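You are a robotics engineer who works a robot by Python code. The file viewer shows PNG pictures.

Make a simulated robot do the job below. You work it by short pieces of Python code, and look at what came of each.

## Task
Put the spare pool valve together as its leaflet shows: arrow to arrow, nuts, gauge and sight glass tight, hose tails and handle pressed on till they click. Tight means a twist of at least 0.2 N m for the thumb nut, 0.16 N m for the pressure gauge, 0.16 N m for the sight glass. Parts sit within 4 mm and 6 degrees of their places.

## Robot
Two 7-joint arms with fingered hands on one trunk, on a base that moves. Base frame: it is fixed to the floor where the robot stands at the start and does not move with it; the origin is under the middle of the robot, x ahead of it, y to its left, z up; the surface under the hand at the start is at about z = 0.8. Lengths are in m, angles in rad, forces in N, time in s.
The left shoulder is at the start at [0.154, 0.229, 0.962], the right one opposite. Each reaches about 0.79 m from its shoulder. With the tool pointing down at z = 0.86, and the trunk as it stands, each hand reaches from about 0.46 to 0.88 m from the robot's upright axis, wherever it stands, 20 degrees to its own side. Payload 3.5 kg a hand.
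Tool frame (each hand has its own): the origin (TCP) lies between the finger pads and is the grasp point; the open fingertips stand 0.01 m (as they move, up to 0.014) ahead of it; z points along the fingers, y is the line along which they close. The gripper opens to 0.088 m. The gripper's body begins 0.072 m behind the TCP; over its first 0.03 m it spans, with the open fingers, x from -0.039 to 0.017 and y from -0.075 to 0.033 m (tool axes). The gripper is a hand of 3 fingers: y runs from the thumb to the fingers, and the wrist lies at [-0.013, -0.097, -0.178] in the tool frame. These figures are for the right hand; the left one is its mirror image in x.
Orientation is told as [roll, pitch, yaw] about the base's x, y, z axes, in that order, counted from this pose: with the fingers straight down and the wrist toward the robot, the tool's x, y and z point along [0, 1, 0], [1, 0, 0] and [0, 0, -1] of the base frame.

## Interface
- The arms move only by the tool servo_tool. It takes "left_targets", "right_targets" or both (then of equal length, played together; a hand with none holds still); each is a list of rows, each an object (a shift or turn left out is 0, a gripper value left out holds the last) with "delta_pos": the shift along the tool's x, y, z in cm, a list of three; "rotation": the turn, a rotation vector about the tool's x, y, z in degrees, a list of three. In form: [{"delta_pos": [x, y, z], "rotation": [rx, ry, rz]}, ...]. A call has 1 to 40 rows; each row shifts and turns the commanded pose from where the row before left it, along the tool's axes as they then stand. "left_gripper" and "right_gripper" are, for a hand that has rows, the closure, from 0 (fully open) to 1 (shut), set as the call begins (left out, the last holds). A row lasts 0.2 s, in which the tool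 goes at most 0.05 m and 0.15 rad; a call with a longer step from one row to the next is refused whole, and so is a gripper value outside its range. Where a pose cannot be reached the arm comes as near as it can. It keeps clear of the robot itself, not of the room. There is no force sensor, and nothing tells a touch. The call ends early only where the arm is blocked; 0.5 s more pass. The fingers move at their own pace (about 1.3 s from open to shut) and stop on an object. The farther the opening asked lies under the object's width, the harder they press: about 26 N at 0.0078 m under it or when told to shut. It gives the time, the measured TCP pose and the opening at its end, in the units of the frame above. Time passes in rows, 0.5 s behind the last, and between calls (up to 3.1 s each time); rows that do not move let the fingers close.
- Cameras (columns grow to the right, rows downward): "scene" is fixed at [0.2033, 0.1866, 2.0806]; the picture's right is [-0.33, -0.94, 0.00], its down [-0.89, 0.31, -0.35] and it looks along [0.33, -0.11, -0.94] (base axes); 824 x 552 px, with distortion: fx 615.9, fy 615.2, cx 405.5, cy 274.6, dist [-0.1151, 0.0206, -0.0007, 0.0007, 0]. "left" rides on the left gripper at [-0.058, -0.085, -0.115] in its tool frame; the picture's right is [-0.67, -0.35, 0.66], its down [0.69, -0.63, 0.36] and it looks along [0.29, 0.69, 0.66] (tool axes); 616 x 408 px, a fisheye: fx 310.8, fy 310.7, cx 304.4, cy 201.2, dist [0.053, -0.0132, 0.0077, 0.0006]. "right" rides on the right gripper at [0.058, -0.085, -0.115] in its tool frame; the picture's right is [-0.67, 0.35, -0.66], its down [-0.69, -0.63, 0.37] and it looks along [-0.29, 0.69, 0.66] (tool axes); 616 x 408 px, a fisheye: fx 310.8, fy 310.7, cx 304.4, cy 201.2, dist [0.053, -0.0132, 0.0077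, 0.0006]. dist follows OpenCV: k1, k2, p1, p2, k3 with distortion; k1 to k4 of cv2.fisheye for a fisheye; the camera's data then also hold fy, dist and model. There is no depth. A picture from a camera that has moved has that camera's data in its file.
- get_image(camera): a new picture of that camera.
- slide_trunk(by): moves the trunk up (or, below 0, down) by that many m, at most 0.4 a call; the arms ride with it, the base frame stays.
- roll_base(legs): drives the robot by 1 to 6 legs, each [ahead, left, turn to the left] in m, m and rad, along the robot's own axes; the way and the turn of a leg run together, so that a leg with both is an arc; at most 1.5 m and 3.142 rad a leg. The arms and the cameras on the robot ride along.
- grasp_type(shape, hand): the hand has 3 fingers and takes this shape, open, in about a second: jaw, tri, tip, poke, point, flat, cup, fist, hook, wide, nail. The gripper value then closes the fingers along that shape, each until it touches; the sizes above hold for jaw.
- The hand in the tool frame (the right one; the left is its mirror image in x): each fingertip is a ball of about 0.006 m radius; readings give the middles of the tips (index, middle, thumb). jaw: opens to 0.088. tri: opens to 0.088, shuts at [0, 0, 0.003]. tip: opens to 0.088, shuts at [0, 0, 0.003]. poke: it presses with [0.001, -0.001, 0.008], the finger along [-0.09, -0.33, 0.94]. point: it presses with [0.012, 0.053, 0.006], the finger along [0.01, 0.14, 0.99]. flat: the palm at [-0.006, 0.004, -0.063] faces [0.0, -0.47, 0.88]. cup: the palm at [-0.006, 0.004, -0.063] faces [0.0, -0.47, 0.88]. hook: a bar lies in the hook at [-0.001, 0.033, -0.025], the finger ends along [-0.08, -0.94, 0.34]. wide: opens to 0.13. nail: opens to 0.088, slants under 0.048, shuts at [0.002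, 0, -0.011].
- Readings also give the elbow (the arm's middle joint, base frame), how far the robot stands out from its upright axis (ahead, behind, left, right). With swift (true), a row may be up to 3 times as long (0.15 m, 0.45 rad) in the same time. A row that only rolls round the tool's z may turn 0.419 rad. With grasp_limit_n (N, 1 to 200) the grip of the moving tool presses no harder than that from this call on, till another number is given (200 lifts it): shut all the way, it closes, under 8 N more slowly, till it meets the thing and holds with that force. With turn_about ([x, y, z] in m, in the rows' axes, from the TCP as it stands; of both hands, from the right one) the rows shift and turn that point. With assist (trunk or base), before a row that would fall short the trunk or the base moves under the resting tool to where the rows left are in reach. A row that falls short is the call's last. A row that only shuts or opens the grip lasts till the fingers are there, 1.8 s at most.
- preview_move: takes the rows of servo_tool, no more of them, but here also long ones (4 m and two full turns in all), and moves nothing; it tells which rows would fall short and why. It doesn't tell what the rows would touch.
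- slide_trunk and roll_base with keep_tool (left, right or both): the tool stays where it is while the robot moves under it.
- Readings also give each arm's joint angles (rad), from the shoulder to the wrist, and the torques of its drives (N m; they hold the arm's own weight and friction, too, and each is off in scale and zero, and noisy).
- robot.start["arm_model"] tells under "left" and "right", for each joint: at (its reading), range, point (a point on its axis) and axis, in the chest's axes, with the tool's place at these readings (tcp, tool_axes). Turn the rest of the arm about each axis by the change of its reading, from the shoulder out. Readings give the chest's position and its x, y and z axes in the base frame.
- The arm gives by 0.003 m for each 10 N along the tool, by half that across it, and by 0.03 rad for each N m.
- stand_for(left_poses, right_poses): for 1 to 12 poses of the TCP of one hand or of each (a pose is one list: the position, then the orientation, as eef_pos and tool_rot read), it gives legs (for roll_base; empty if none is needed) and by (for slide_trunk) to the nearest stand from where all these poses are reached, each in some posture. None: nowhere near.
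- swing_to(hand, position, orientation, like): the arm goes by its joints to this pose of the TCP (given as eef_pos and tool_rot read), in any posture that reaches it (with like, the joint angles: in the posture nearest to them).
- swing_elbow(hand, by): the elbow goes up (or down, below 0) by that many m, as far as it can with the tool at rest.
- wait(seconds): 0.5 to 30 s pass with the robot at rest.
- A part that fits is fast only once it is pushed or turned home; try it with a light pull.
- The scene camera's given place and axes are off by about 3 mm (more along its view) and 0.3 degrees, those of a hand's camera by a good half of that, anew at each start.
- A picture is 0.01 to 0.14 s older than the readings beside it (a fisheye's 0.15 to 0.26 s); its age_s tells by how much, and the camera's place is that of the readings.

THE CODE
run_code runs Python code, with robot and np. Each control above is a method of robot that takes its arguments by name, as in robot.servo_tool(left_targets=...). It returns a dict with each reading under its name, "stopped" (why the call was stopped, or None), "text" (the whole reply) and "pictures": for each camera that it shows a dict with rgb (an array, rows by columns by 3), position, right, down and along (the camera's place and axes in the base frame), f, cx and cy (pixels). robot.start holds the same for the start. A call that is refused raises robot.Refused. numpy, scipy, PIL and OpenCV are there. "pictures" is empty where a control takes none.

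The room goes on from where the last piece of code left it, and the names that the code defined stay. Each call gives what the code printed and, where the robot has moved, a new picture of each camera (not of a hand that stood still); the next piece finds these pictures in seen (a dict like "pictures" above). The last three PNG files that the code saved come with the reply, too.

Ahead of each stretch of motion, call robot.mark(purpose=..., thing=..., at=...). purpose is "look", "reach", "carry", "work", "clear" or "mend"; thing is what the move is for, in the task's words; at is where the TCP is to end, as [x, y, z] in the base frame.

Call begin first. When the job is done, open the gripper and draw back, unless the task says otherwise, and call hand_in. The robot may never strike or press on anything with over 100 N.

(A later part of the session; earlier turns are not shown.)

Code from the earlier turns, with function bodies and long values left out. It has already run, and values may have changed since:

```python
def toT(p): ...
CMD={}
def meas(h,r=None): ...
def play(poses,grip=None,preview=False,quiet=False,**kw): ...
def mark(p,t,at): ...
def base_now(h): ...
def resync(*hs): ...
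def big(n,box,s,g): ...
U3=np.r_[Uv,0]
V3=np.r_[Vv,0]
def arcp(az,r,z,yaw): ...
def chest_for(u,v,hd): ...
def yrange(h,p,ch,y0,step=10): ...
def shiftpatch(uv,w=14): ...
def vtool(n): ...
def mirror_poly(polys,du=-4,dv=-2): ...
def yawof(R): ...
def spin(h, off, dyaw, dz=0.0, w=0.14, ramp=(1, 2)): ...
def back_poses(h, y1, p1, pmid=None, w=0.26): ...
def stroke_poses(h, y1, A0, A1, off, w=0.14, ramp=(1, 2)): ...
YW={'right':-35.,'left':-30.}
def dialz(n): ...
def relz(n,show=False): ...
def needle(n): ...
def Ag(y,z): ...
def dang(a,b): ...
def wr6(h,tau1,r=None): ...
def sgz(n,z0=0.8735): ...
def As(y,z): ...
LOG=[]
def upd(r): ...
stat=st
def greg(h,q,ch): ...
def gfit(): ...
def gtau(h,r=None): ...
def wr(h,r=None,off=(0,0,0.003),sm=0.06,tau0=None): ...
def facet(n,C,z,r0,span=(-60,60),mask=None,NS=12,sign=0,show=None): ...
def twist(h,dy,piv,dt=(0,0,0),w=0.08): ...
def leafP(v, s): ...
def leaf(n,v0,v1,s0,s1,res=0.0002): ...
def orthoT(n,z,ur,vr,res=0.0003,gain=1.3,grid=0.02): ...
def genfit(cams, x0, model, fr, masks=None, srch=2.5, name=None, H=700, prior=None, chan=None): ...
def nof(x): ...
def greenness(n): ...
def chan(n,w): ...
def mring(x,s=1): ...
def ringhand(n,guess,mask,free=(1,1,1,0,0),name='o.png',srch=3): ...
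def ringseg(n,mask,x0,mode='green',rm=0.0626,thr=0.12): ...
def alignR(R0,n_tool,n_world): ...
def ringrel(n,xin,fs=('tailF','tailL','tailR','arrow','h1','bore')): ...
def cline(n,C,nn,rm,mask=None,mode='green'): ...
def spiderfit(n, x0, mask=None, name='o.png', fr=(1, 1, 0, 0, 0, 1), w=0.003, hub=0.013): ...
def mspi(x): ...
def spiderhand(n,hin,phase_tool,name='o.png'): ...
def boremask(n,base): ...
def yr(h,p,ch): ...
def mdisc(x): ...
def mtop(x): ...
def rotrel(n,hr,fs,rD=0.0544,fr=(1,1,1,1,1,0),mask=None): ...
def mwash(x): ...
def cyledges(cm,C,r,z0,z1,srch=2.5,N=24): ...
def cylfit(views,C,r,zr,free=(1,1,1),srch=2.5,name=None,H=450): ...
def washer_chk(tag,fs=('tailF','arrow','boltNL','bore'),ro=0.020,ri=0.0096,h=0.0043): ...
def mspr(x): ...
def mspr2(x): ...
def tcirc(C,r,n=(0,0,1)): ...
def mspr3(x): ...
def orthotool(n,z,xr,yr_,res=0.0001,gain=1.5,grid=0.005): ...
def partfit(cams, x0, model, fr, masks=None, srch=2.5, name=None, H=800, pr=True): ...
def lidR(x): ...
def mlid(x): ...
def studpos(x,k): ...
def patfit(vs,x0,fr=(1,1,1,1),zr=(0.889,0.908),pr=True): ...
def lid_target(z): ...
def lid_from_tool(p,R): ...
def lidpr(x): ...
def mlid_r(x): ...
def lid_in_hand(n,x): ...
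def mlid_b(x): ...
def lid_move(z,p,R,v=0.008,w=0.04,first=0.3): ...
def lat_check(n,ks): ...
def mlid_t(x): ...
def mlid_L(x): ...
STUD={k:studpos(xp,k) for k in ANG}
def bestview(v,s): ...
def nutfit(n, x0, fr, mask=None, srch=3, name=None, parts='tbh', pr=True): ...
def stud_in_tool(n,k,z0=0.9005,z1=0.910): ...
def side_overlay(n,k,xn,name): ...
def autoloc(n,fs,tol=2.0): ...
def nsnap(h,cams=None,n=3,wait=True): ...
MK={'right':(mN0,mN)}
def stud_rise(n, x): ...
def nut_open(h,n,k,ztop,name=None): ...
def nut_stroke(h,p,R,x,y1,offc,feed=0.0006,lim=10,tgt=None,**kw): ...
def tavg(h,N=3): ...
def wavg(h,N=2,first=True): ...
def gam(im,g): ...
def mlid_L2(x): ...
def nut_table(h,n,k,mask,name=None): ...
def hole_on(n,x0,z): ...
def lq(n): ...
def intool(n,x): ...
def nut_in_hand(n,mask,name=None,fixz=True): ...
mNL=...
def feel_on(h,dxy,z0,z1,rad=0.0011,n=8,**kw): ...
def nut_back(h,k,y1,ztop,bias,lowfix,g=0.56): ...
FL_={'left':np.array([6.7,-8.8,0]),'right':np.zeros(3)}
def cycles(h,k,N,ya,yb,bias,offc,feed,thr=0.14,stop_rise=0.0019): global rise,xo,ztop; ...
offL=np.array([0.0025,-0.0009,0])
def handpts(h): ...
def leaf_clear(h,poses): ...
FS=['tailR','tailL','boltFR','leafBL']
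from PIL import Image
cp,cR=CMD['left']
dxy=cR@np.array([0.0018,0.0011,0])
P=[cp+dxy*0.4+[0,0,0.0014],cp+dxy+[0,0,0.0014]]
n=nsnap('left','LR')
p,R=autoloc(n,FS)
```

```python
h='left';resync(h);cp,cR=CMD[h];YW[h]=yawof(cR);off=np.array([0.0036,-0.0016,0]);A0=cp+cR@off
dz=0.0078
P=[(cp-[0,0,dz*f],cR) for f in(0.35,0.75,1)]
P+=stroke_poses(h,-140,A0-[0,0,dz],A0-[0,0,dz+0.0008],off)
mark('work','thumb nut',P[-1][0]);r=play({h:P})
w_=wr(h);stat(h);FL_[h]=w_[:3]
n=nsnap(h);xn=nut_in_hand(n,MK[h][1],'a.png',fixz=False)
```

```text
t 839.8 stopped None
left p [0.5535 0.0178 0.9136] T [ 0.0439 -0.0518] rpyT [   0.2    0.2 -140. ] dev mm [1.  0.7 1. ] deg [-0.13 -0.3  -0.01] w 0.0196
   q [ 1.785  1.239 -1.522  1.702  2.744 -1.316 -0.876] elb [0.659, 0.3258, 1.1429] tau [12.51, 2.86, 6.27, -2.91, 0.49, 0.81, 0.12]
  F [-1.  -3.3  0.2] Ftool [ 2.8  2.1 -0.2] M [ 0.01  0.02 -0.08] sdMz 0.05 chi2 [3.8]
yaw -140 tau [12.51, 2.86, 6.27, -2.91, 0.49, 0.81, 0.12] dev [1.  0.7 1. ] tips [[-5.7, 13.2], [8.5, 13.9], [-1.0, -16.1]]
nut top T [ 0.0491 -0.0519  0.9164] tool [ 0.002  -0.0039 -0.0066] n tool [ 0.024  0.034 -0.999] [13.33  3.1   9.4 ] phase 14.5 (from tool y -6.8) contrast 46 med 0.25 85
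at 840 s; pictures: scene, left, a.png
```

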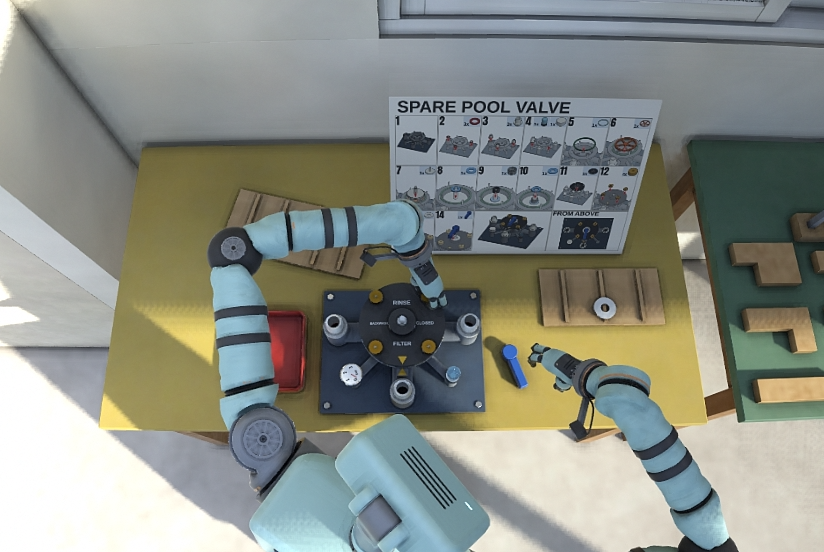

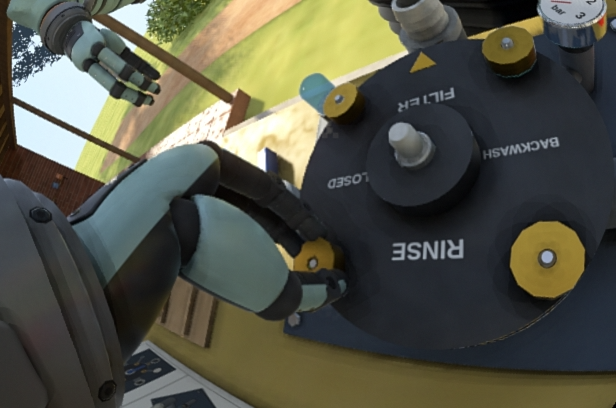

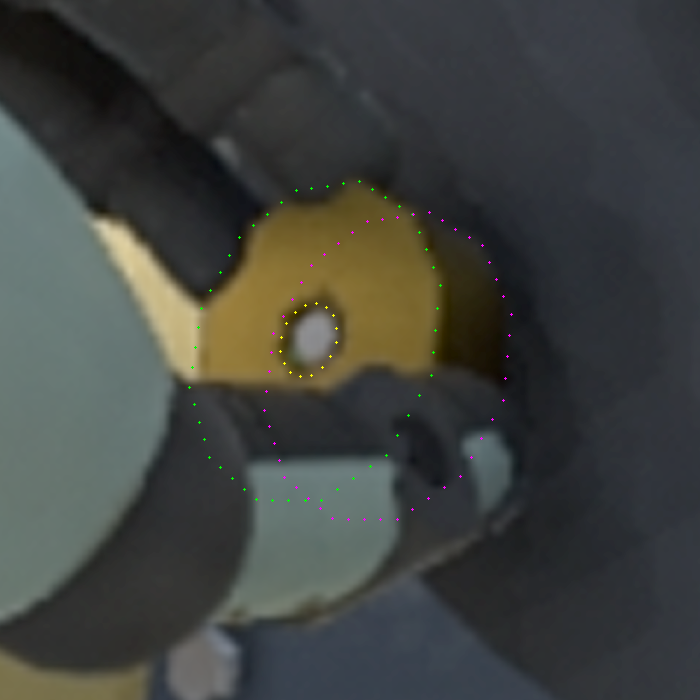

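```python
ztop=0.9155;biasL=0.0006*U3-0.0013*V3+np.array([0,0,0.0025])
xn=cycles('left','FR',3,29,-140,biasL,offL,0.0008)
```

```text
L235 corr [-0.3 -0.7  1.2] [-0.06  0.06  0.07] {'tailR': 0.2, 'tailL': 0.3, 'boltFR': 0.1, 'leafBL': 1.7}
  tool [0.5563 0.012  0.9118] [ 0.0484 -0.0564]
nut top T [ 0.0464 -0.0547  0.9154] tool [ 0.0025 -0.0009 -0.0035] n tool [ 0.007 -0.001 -1.   ] [13.33  3.1   9.4 ] phase 17.5 (from tool y 7.2) contrast 72 med 0.35 192
  stud tip over nut top -0.2 mm (103)
  F [-3.  -1.8 -4.1] Ftool [0.5 3.4 4.2] M [-0.01 -0.01 -0.03] sdMz 0.05 chi2 [1.]
yaw -140 tau [11.04, 2.31, 4.46, -1.25, 0.38, 0.57, 0.2] dev [0.4 1.9 3.4] tips [[-4.3, 12.2], [9.5, 14.3], [-0.9, -15.8]]
L236 corr [-1.3 -0.7 -0.1] [-0.    0.06  0.02] {'tailR': 0.1, 'tailL': 0.3, 'boltFR': 0.1, 'leafBL': 1.6}
  tool [0.5563 0.0124 0.9106] [ 0.0483 -0.056 ]
nut top T [ 0.0465 -0.0547  0.9148] tool [ 0.0021 -0.0009 -0.0042] n tool [ 0.009  0.008 -1.   ] [13.33  3.1   9.4 ] phase 8.0 (from tool y -2.0) contrast 73 med 0.31 197
  stud tip over nut top 0.0 mm (105)
  F [ 0.2 -3.8 -0.1] Ftool [3.6 1.2 0.1] M [ 0.01 -0.01 -0.03] sdMz 0.05 chi2 [0.6]
yaw -140 tau [13.05, 3.29, 5.97, -3.04, 0.2, 0.85, 0.12] dev [0.9 2.8 1. ] tips [[-5.3, 13.6], [8.9, 16.2], [0.0, -16.1]]
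L237 corr [-1.  -0.3 -0.2] [-0.05  0.01  0.03] {'tailR': 0.0, 'tailL': 0.2, 'boltFR': 0.2, 'leafBL': 1.6}
  tool [0.5554 0.0109 0.912 ] [ 0.048  -0.0578]
nut top T [ 0.0464 -0.0546  0.9144] tool [ 0.0036  0.0001 -0.0024] n tool [ 0.008  0.004 -1.   ] [13.33  3.1   9.4 ] phase 18.0 (from tool y 8.1) contrast 70 med 0.34 192
  stud tip over nut top 0.2 mm (108)
  F [-0.3 -2.3 -1.1] Ftool [2.  1.2 1.1] M [-0.01 -0.01  0.03] sdMz 0.05 chi2 [7.6]
yaw -140 tau [12.84, 3.84, 4.96, -2.23, 0.18, 0.73, 0.19] dev [2.  1.9 2.1] tips [[-5.2, 12.4], [11.0, 14.8], [-0.8, -16.7]]
nut top T [ 0.0498 -0.0544  0.916 ] tool [ 0.0036 -0.0029 -0.004 ] n tool [-0.032 -0.015 -0.999] [13.33  3.1   9.4 ] phase 2.5 (from tool y 10.8) contrast 36 med 0.24 61
at 868 s; pictures: scene, left, a.png, b.png
```

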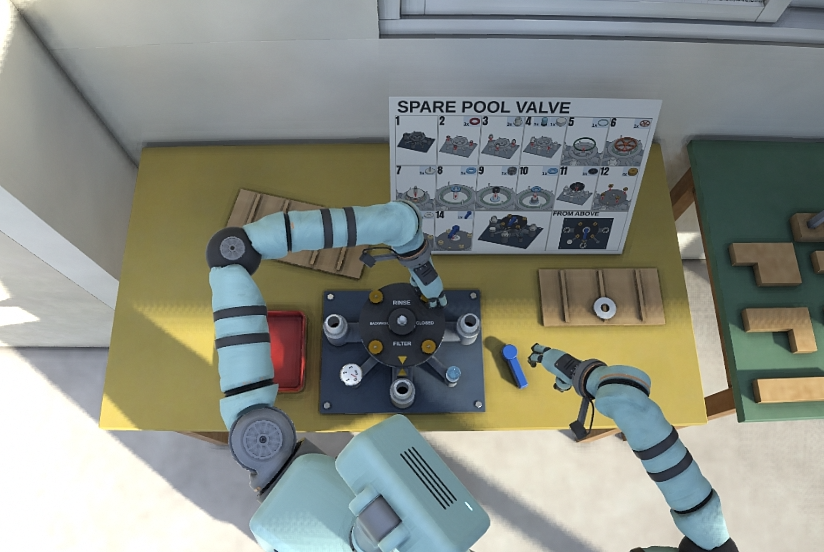

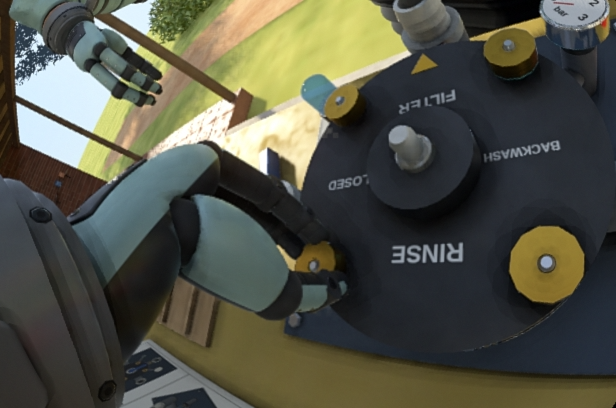

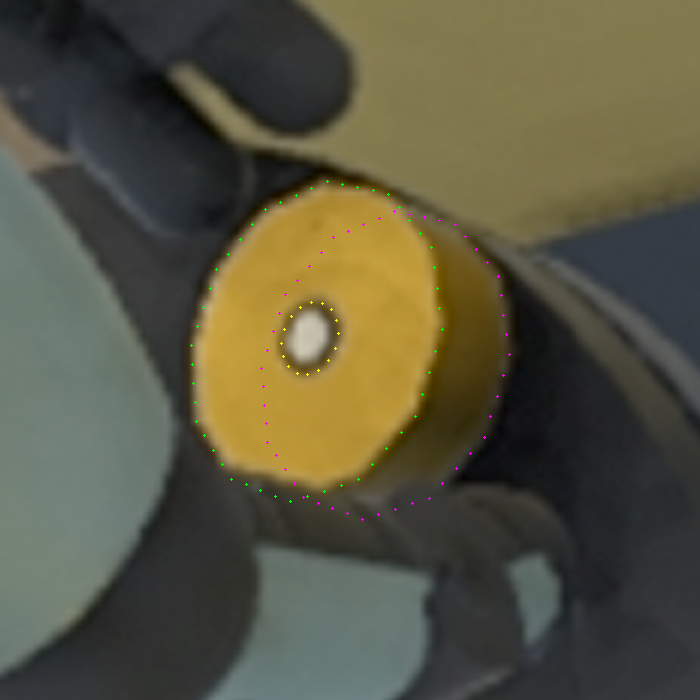

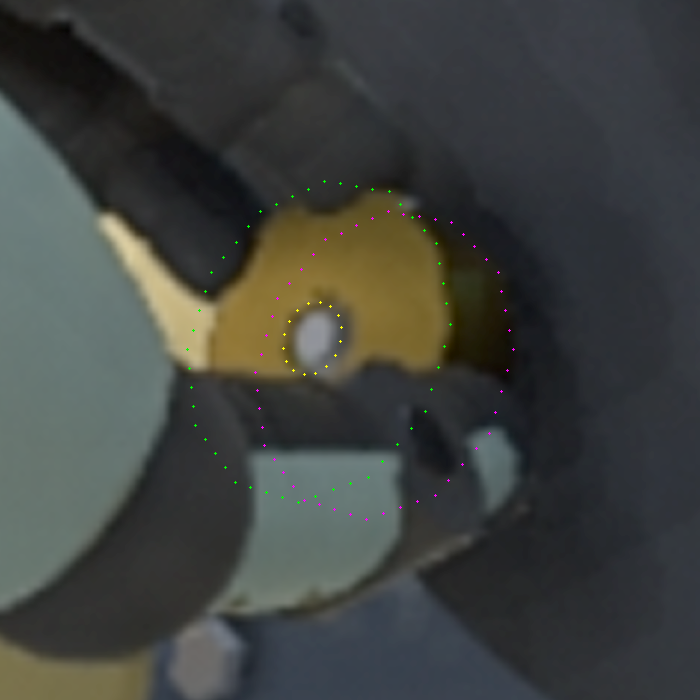

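```python
xn=cycles('left','FR',2,29,-140,biasL,offL,0.0005,stop_rise=0.0017)
print(ztop)
```

```text
L239 corr [-1.4  0.6 -0.1] [-0.07 -0.02  0.07] {'tailR': 0.0, 'tailL': 0.3, 'boltFR': 0.1, 'leafBL': 1.4}
  tool [0.556  0.014  0.9105] [ 0.0475 -0.0546]
nut top T [ 0.0467 -0.0547  0.9141] tool [ 0.0003 -0.0008 -0.0037] n tool [ 0.006  0.001 -1.   ] [13.33  3.1   9.4 ] phase 17.5 (from tool y 7.4) contrast 58 med 0.44 220
  stud tip over nut top 0.6 mm (92)
  F [ 0.6 -3.4  2.3] Ftool [ 3.4  0.7 -2.3] M [-0.01 -0.   -0.07] sdMz 0.05 chi2 [1.]
yaw -140 tau [13.62, 4.2, 6.8, -3.02, 0.33, 0.9, 0.09] dev [1.6 1.9 1.3] tips [[-4.2, 12.9], [9.2, 13.7], [-0.9, -16.4]]
L240 corr [-0.9  0.9 -0.6] [-0.06 -0.    0.02] {'tailR': 0.0, 'tailL': 0.3, 'boltFR': 0.2, 'leafBL': 1.3}
  tool [0.5553 0.0135 0.9121] [ 0.047  -0.0553]
nut top T [ 0.0466 -0.0547  0.9138] tool [ 0.0008 -0.     -0.0017] n tool [ 0.002  0.005 -1.   ] [13.33  3.1   9.4 ] phase 22.0 (from tool y 11.9) contrast 47 med 0.4 220
  stud tip over nut top 1.0 mm (93)
  F [-0.9 -4.7  0.9] Ftool [ 4.   2.6 -0.8] M [ 0.01  0.   -0.13] sdMz 0.05 chi2 [0.4]
yaw -140 tau [13.28, 2.7, 6.65, -2.94, 0.46, 1.02, 0.05] dev [ 0.7  1.7 -0.3] tips [[-5.3, 11.5], [8.8, 15.4], [-0.4, -17.1]]
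nut top T [ 0.0497 -0.0543  0.9134] tool [ 0.0031 -0.0028 -0.004 ] n tool [ 0.02   0.021 -1.   ] [13.33  3.1   9.4 ] phase 2.0 (from tool y 10.4) contrast 49 med 0.22 79
0.9135989047728758
at 886 s; pictures: scene, a.png, b.png
```

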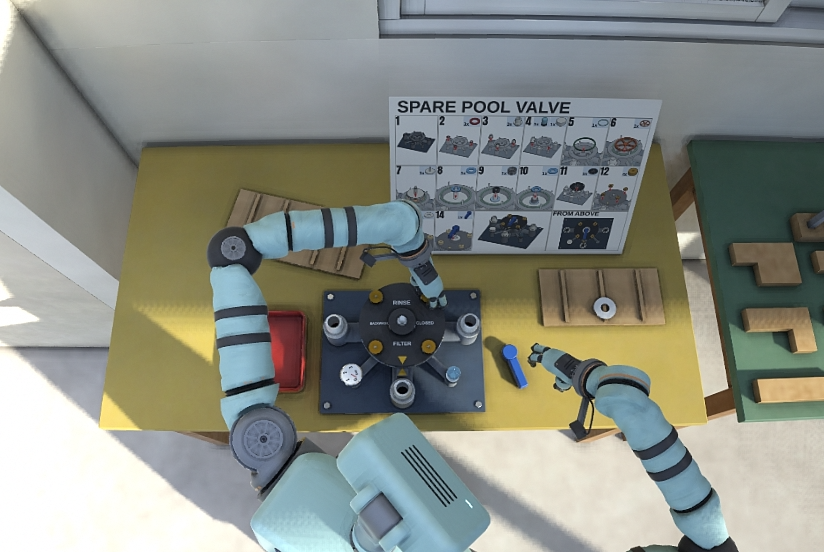

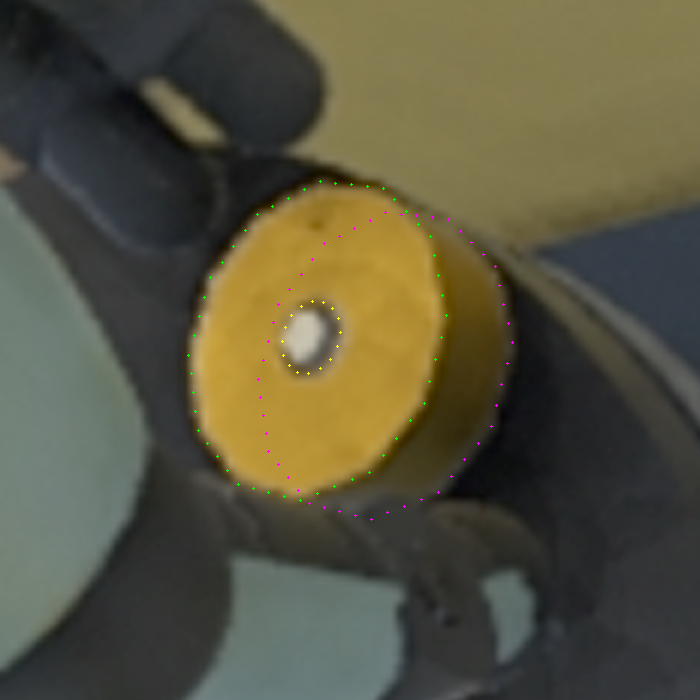

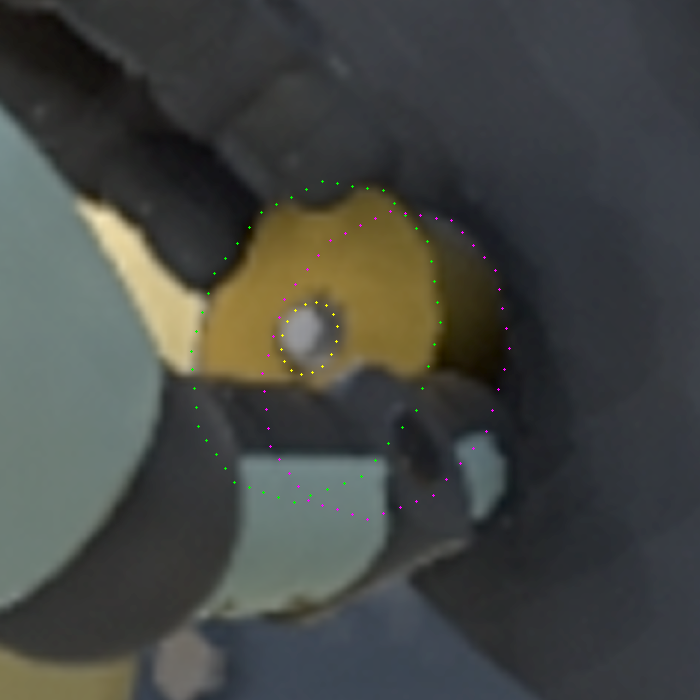

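```python
xn=cycles('left','FR',1,29,-140,biasL,offL,0.0005,stop_rise=0.0017)
print(ztop);wavg('left',0)
```

```text
L242 corr [-0.6  0.5 -0.2] [-0.06  0.01  0.04] {'tailR': 0.0, 'tailL': 0.3, 'boltFR': 0.1, 'leafBL': 1.1}
  tool [0.5557 0.0149 0.9117] [ 0.047  -0.0539]
nut top T [ 0.0466 -0.0547  0.9133] tool [-0.0006 -0.0007 -0.0016] n tool [ 0.009  0.002 -1.   ] [13.33  3.1   9.4 ] phase 7.5 (from tool y -2.5) contrast 84 med 0.4 223
  stud tip over nut top 1.4 mm (94)
  F [-2.  -6.1 -1.7] Ftool [4.9 4.1 1.8] M [ 0.01  0.   -0.03] sdMz 0.05 chi2 [0.9]
yaw -140 tau [12.4, 1.75, 6.22, -2.81, 0.43, 1.23, 0.1] dev [ 0.3  1.9 -0.5] tips [[-6.0, 12.8], [10.5, 14.9], [-1.3, -16.4]]
nut top T [ 0.0498 -0.0526  0.9133] tool [ 0.0033 -0.0033 -0.004 ] n tool [ 0.046  0.046 -0.998] [13.33  3.1   9.4 ] phase 19.5 (from tool y -1.7) contrast 48 med 0.21 71
0.9131731300486979
  F [-2.1 -5.8 -1.7] Ftool [4.6 4.  1.8] M [ 0.   -0.   -0.09] sdMz 0.05 chi2 [1.7]
at 895 s; pictures: scene, a.png, b.png
```

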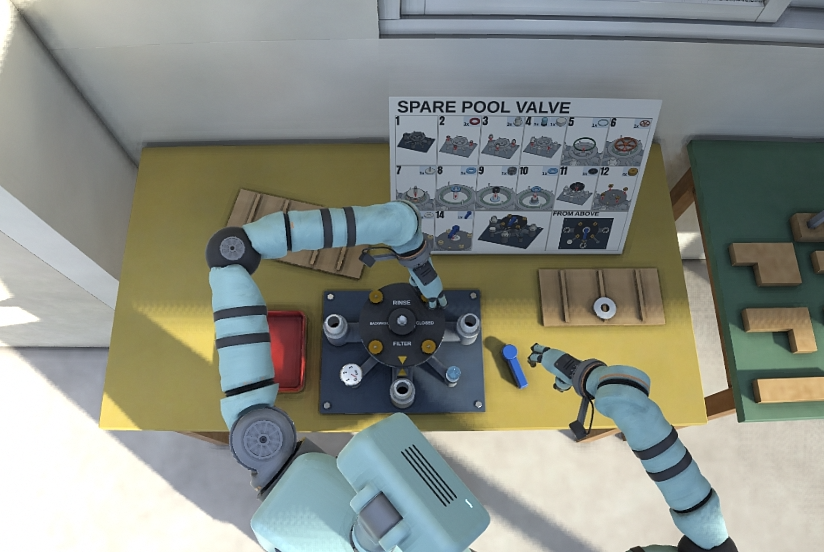

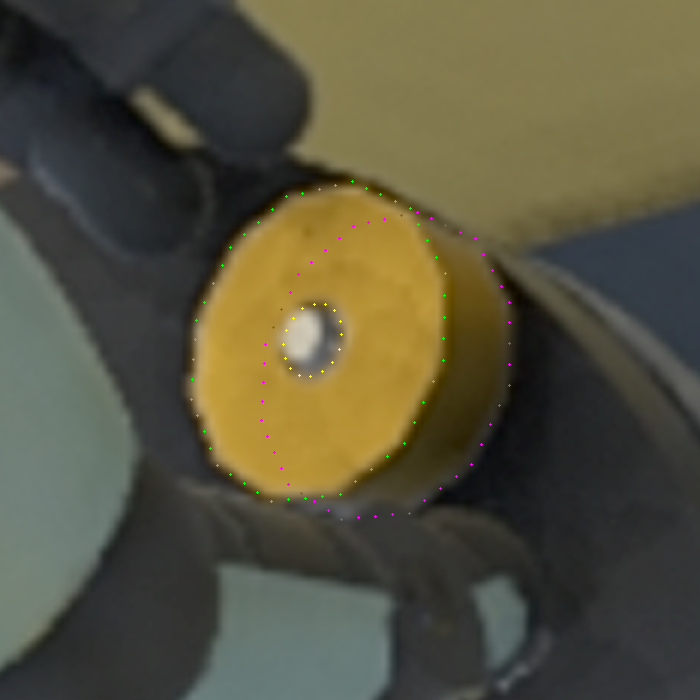

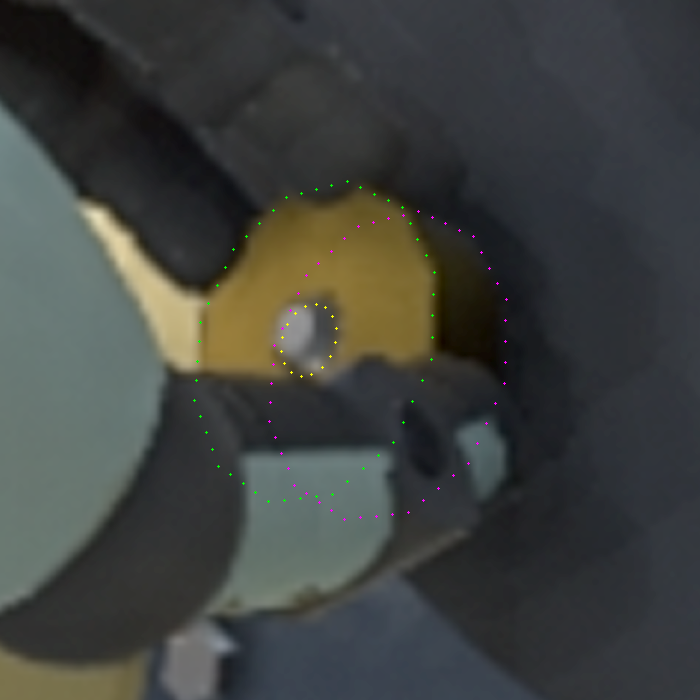

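```python
h='left';k='FR';fix=-0.00033*FL_[h]*[1,1,0]
r=nut_back(h,k,29,0.9129,biasL+fix,fix)
n=nsnap(h);p,R,xo=nut_open(h,n,k,0.9129,'a.png');FL_[h]=np.zeros(3)
```

```text
L244 corr [-0.4  0.1  0.6] [-0.04  0.03  0.05] {'tailR': 0.1, 'tailL': 0.3, 'boltFR': 0.1, 'leafBL': 1.0}
  tool [0.5561 0.0123 0.9106] [ 0.0482 -0.0562]
nut top T [ 0.0465 -0.0547  0.913 ] tool [ 0.0022 -0.0007 -0.0023] n tool [ 0.013 -0.    -1.   ] [13.33  3.1   9.4 ] phase 18.0 (from tool y 7.7) contrast 66 med 0.39 200
  stud tip over nut top 2.0 mm (92)
at 899 s; pictures: scene, left, a.png
```

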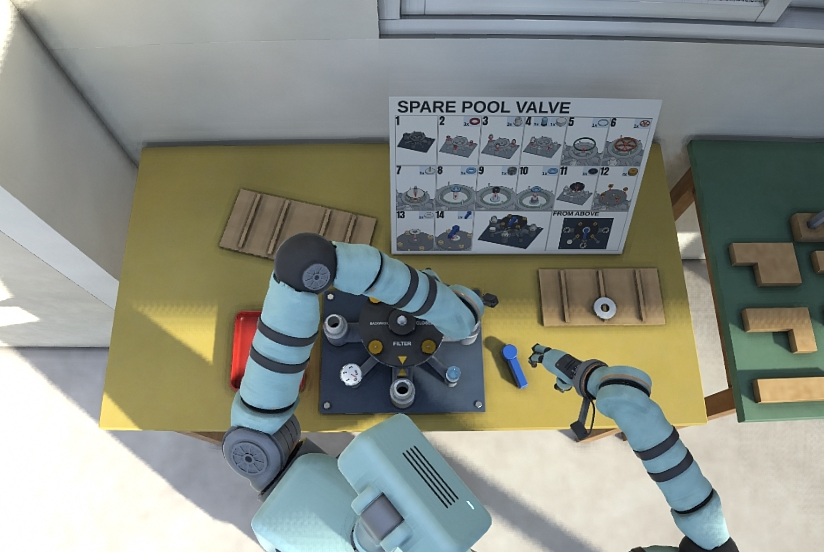

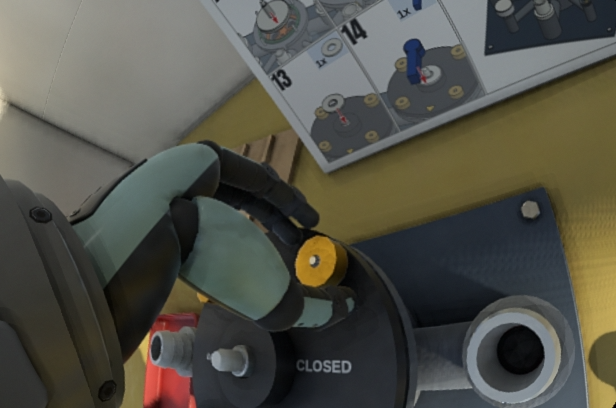

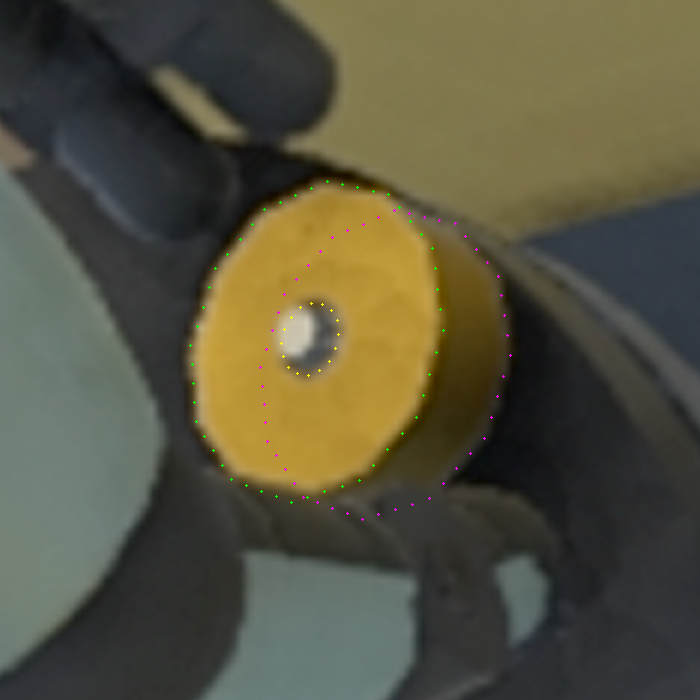

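```python
r=nut_stroke(h,p,R,xo,-81,offL,feed=0.0004,tgt=[0.0014,-0.001,-0.003])
w_=wr(h);stat(h);FL_[h]=w_[:3]
n=nsnap(h);xn=nut_in_hand(n,MK[h][1],'b.png');w_=wavg(h,0)
```

```text
F [2.3 1.  1.2] Ftool [ 2.1 -1.4 -1.2] M [ 0.01 -0.    0.09] sdMz 0.06 chi2 [0.8]
yaw -81 tau [10.39, 1.91, 4.39, -3.79, -0.23, 0.12, 0.24] dev [0.3 0.9 0. ] tips [[-5.4, 11.4], [8.6, 13.6], [-0.4, -15.4]]
nut top T [ 0.0461 -0.054   0.9137] tool [ 0.0013 -0.002  -0.004 ] n tool [ 0.126 -0.082 -0.989] [13.33  3.1   9.4 ] phase 12.0 (from tool y -8.5) contrast 20 med 0.23 58
  F [2.9 1.2 1.5] Ftool [ 2.7 -1.7 -1.5] M [ 0.    0.   -0.12] sdMz 0.05 chi2 [2.]
at 903 s; pictures: scene, left, b.png
```

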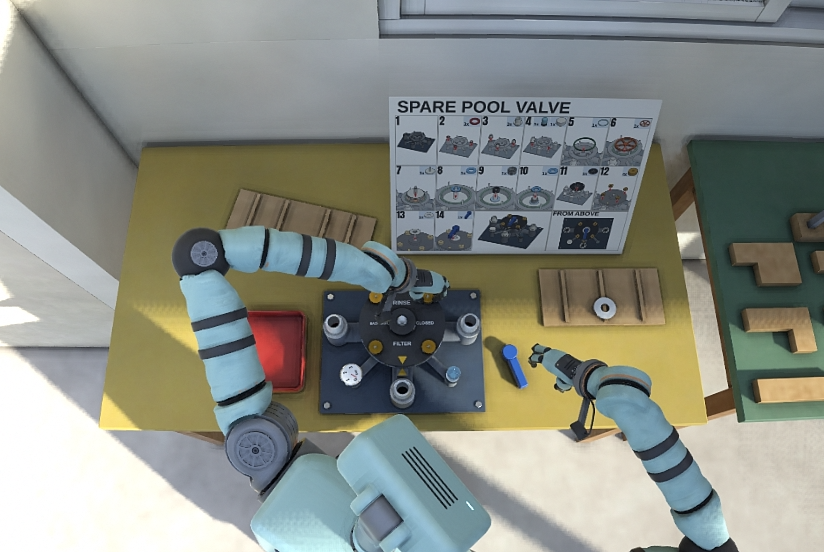

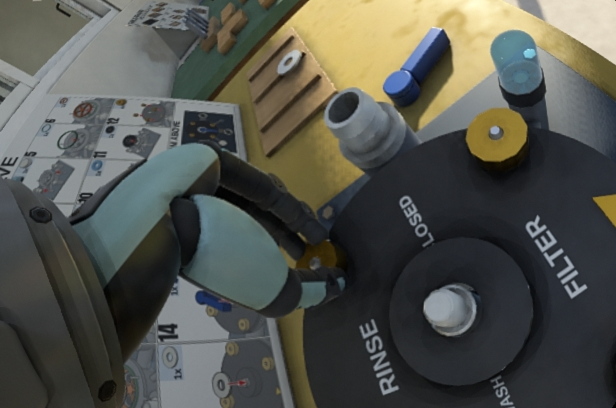

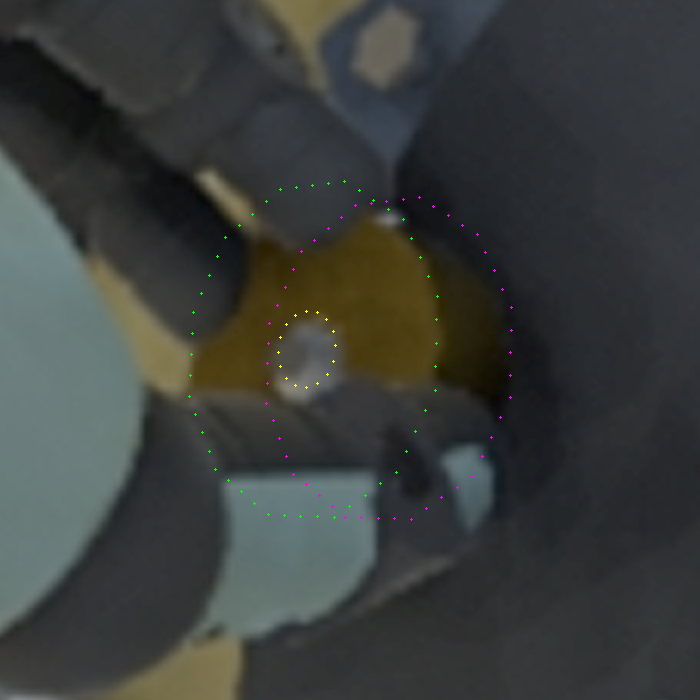

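```python
fix=-0.00033*FL_[h]*[1,1,0]
r=nut_back(h,k,18,0.9125,biasL+fix,fix)
n=nsnap(h);p,R,xo=nut_open(h,n,k,0.9127,'a.png');FL_[h]=np.zeros(3)
```

```text
L246 corr [-0.8  1.3 -1.1] [ 0.   -0.08  0.03] {'tailR': 0.1, 'tailL': 0.1, 'boltFR': 0.2}
  tool [0.5558 0.0121 0.9102] [ 0.048  -0.0566]
nut top T [ 0.0464 -0.0545  0.9129] tool [ 0.0025 -0.0009 -0.0027] n tool [ 0.002  0.001 -1.   ] [13.33  3.1   9.4 ] phase 2.5 (from tool y 3.3) contrast 72 med 0.35 190
  stud tip over nut top 2.0 mm (81)
at 906 s; pictures: scene, left, a.png
```

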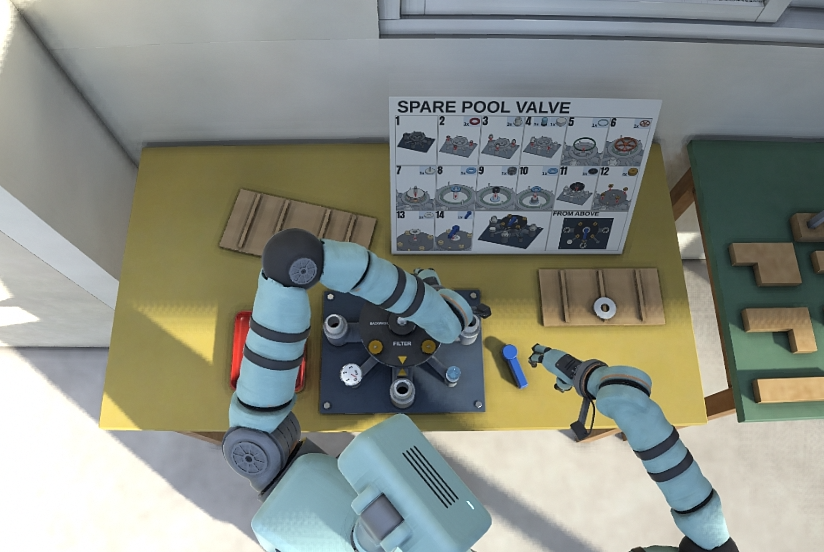

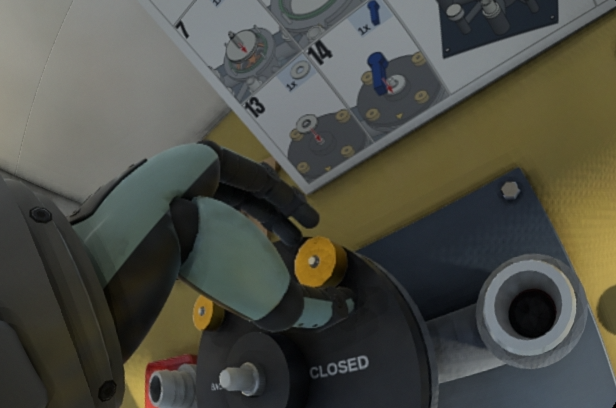

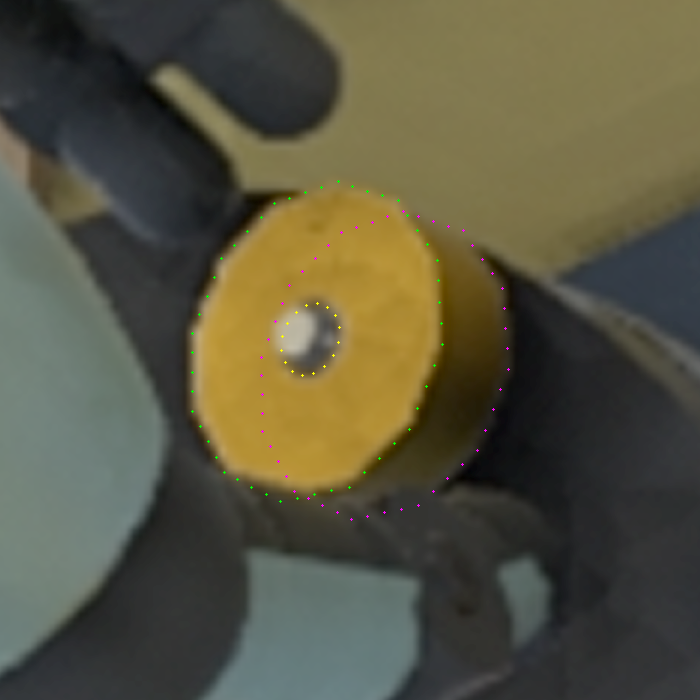

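```python
r=nut_stroke(h,p,R,xo,18-50,np.array([0.002,-0.001,0]),feed=0.0004,lim=26,tgt=[0.0014,-0.001,-0.0038],w=0.1)
stat(h);w_=wavg(h,1);FL_[h]=w_[:3]
n=nsnap(h,wait=False);xn=nut_in_hand(n,MK[h][1],'b.png')
```

```text
yaw -32 tau [10.76, 2.24, 3.92, -4.38, -0.9, -0.65, 0.21] dev [-0.8  0.1 -0. ] tips [[-8.7, 8.8], [9.9, 14.0], [-1.3, -14.1]]
  F [5.1 0.4 1.6] Ftool [ 4.2  2.9 -1.5] M [-0.   -0.    0.02] sdMz 0.05 chi2 [0.5]
nut top T [ 0.048  -0.0572  0.9115] tool [ 0.0043  0.001  -0.004 ] n tool [ 0.045 -0.081 -0.996] [13.33  3.1   9.4 ] phase 6.0 (from tool y -3.1) contrast 13 med 0.28 55
at 910 s; pictures: scene, left, b.png
```

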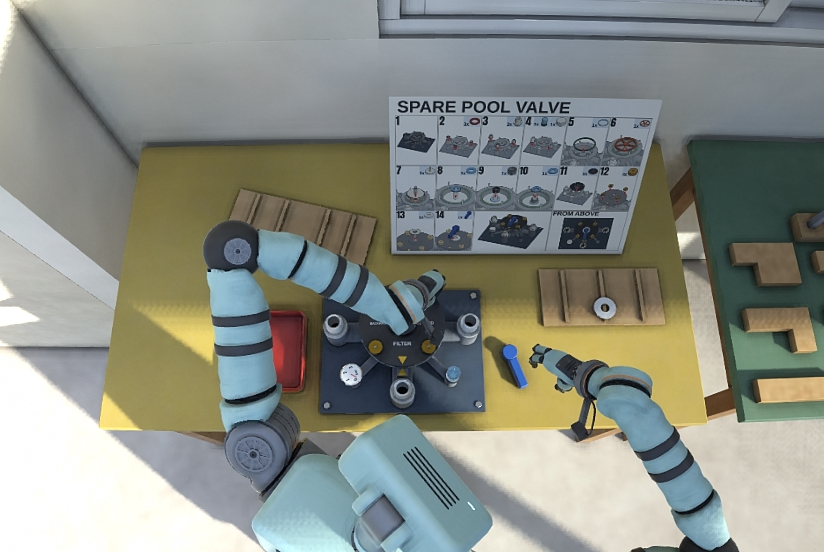

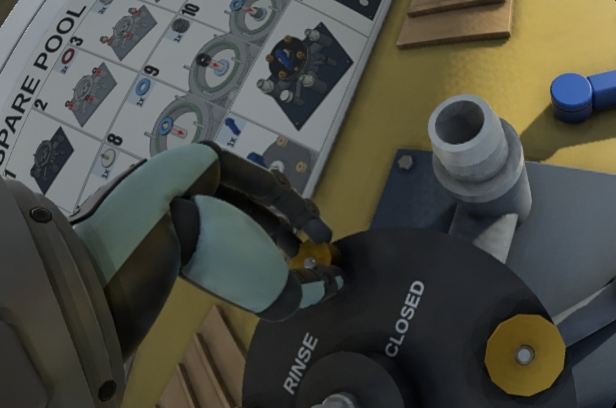

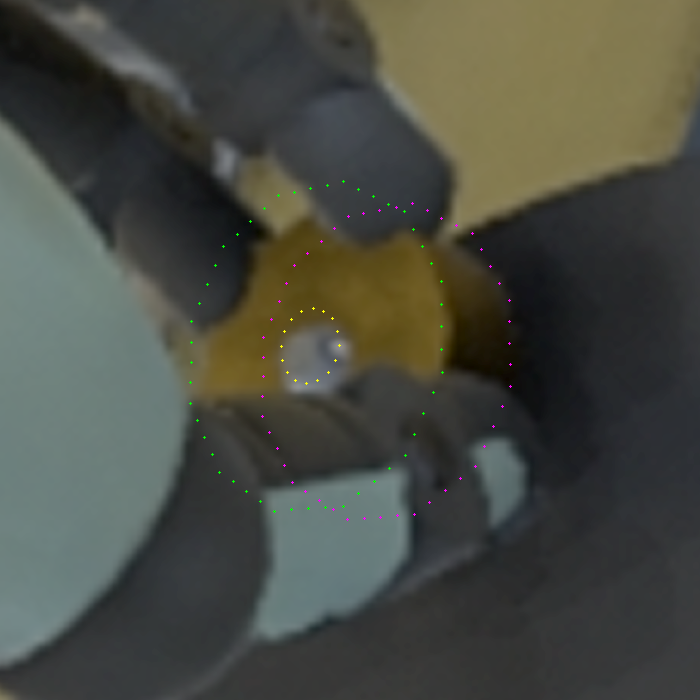

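```python
mark('work','thumb nut',CMD[h][0]);r=twist(h,35,(0.002,-0.001,0),dt=(-0.0008,-0.0006,0.001))
w_=wavg(h,1);FL_[h]=w_[:3]
n=nsnap(h,wait=False);xn=nut_in_hand(n,MK[h][1],'b.png')
```

```text
yaw -67 tau [8.88, 1.99, 3.23, -4.0, -0.65, -0.25, -0.03] dev [-0.4  0.8  0.5] tips [[-6.1, 10.5], [11.2, 14.0], [-3.2, -13.8]]
  F [ 4.1 -1.7 -2.6] Ftool [3.9 2.  2.7] M [-0.    0.   -0.16] sdMz 0.05 chi2 [0.2]
nut top T [ 0.0459 -0.055   0.9113] tool [ 0.0031 -0.0009 -0.004 ] n tool [-0.011  0.006 -1.   ] [13.33  3.1   9.4 ] phase 9.0 (from tool y 4.6) contrast 15 med 0.29 22
at 912 s; pictures: scene, left, b.png
```

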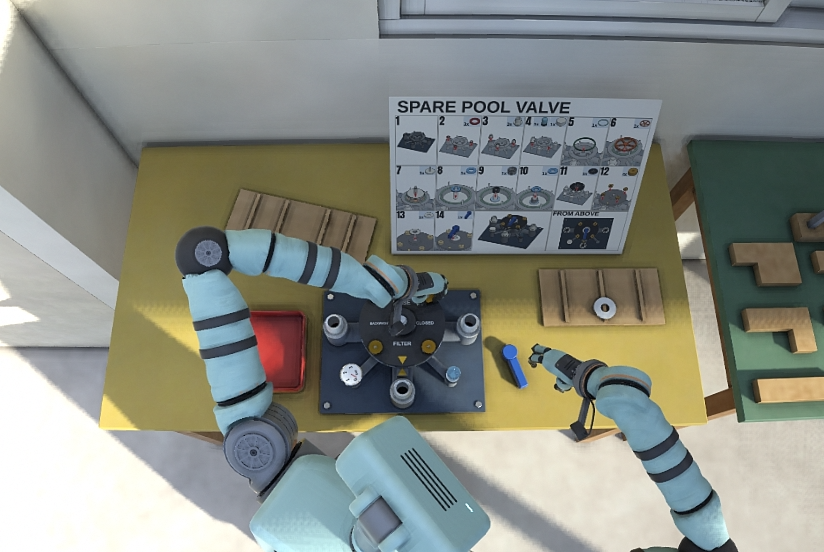

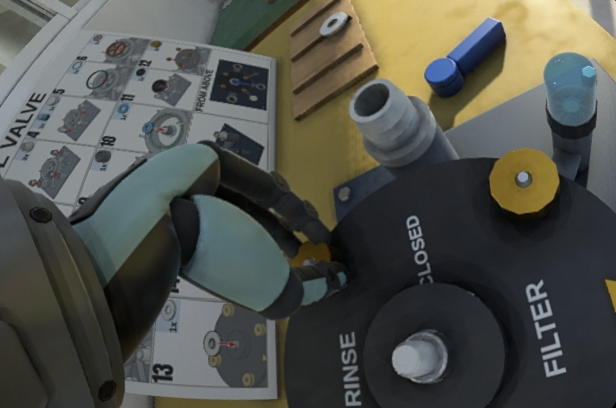

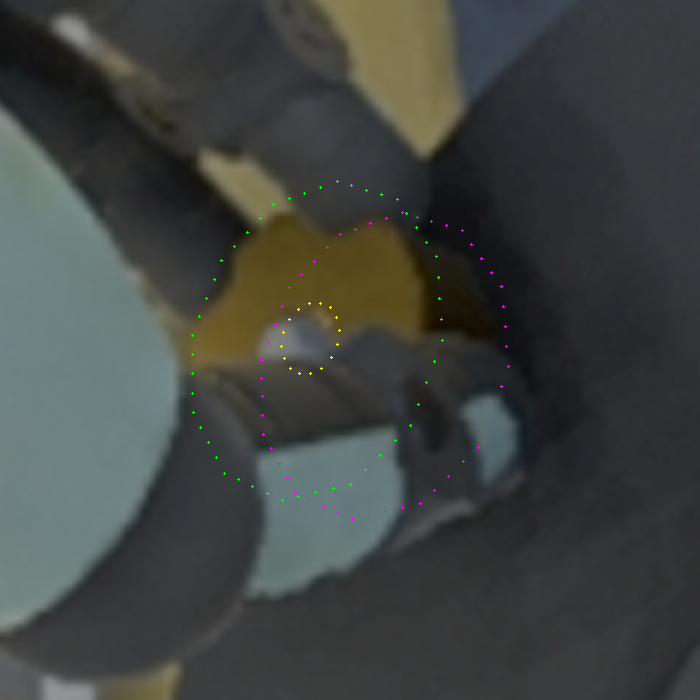

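```python
r=twist(h,14,(0.001,-0.001,0),dt=(-0.0005,-0.0003,0.0005))
w_=wavg(h,2);FL_[h]=w_[:3]
n=nsnap(h,wait=False);Image.fromarray(big(n,(270,210,370,310),7,1.8)).save('b.png')
```

```text
yaw -81 tau [10.18, 2.29, 4.84, -5.94, -0.95, 0.28, -0.07] dev [-1.7  0.3  1.1] tips [[-5.9, 8.6], [11.2, 14.0], [-2.1, -13.7]]
  F [ 6.  -5.5 -1.2] Ftool [6.8 4.4 1.2] M [ 0.    0.   -0.16] sdMz 0.05 chi2 [0.6]
at 914 s; pictures: scene, left, b.png
```

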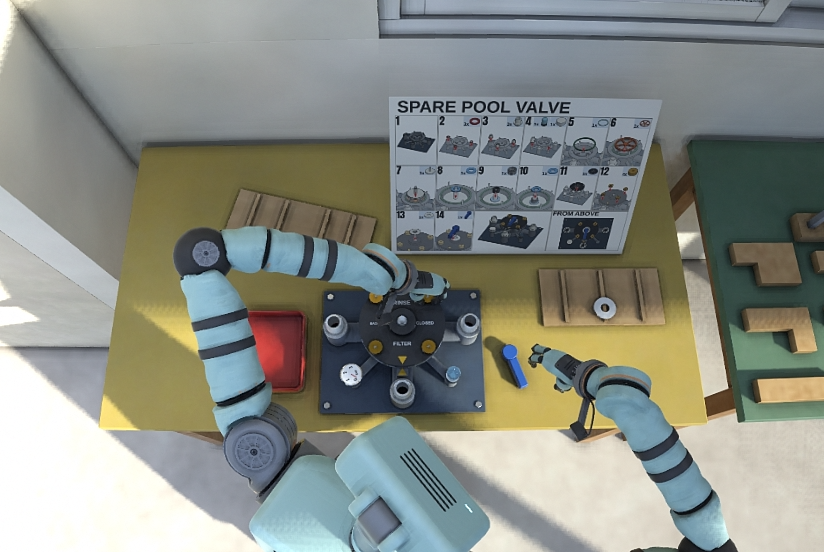

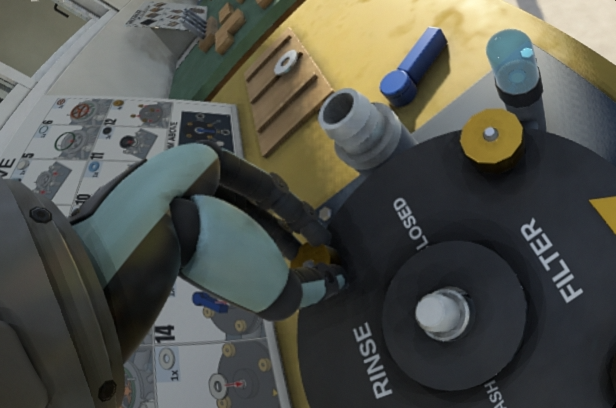

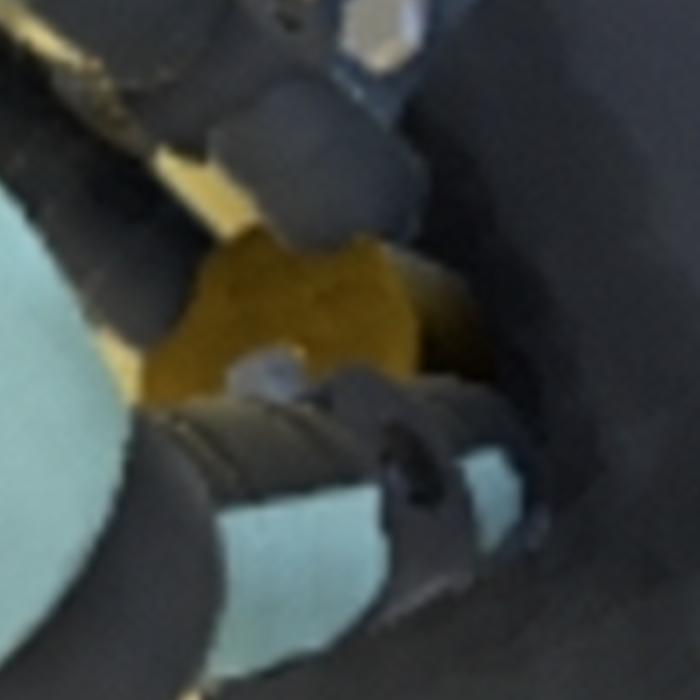

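```python
fix=-0.00033*FL_[h]*[1,1,0]
r=nut_back(h,k,-40,0.9118,biasL+fix,fix)
FS=['tailR','boltFR','topNR','tailL','tailF']
n=nsnap(h);p,R,xo=nut_open(h,n,k,0.9127,'a.png');FL_[h]=np.zeros(3)
```

```text
L250 corr [ 1.1 -2.1 -1.7] [-0.19 -0.04 -0.13] {'tailR': 0.4, 'boltFR': 0.3, 'topNR': 0.3}
  tool [0.554  0.0124 0.9087] [ 0.0461 -0.0568]
nut top T [ 0.0466 -0.0547  0.9112] tool [ 0.002  -0.001  -0.0025] n tool [-0.005 -0.002 -1.   ] [13.33  3.1   9.4 ] phase 18.0 (from tool y -13.2) contrast 16 med 0.53 160
  stud tip over nut top 2.4 mm (46)
at 916 s; pictures: scene, left, a.png
```

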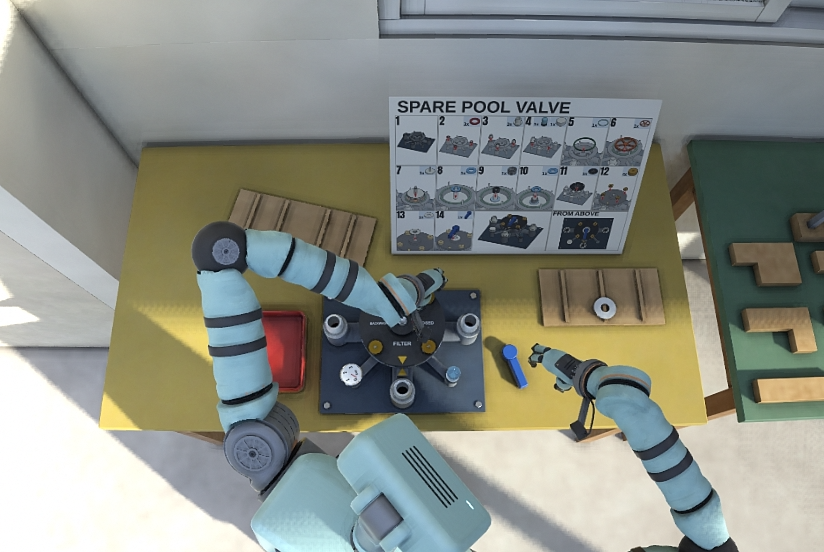

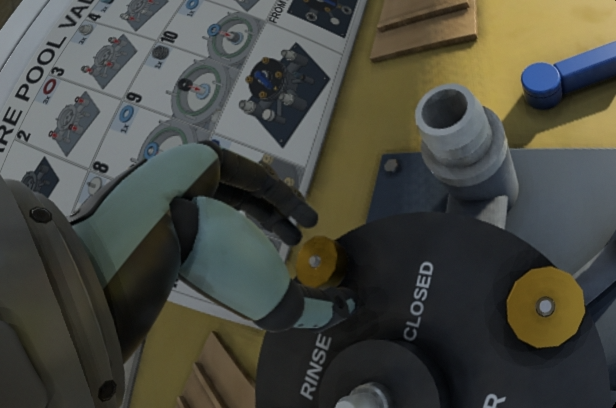

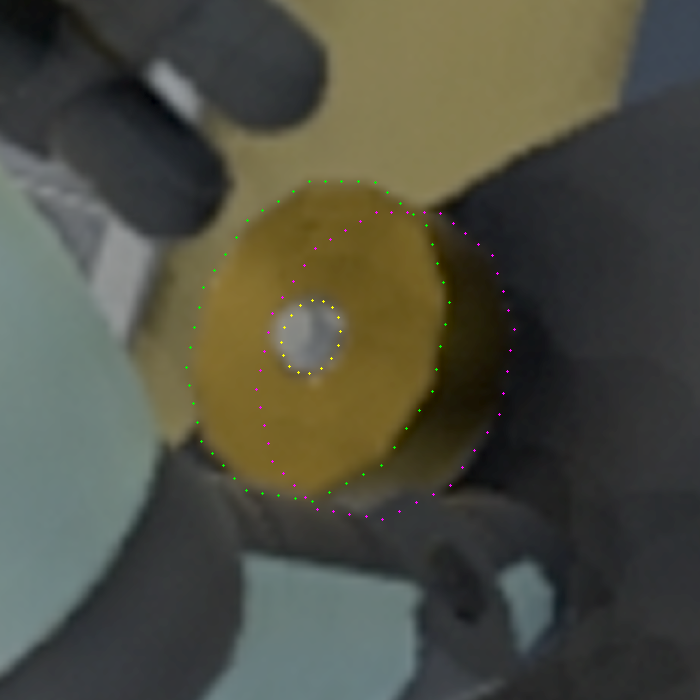

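```python
o=intool(n,xo)
im=orthotool(n,o[2],(-0.016,0.020),(-0.019,0.017),res=0.00005,gain=2.0,grid=0.005)
Image.fromarray(im).save('a.png')
x2=nutfit(n,xo,[1,1,1,0,0,0,0,0,1],MK[h][0],2,'b.png',parts='t')
```

```text
nut top T [ 0.0496 -0.0553  0.9077] tool [0.0034 0.0017 0.001 ] n tool [-0.005 -0.002 -1.   ] [13.33  3.1   9.4 ] phase 18.5 (from tool y -12.7) contrast 53 med 0.26 157
at 916 s; pictures: a.png, b.png
```

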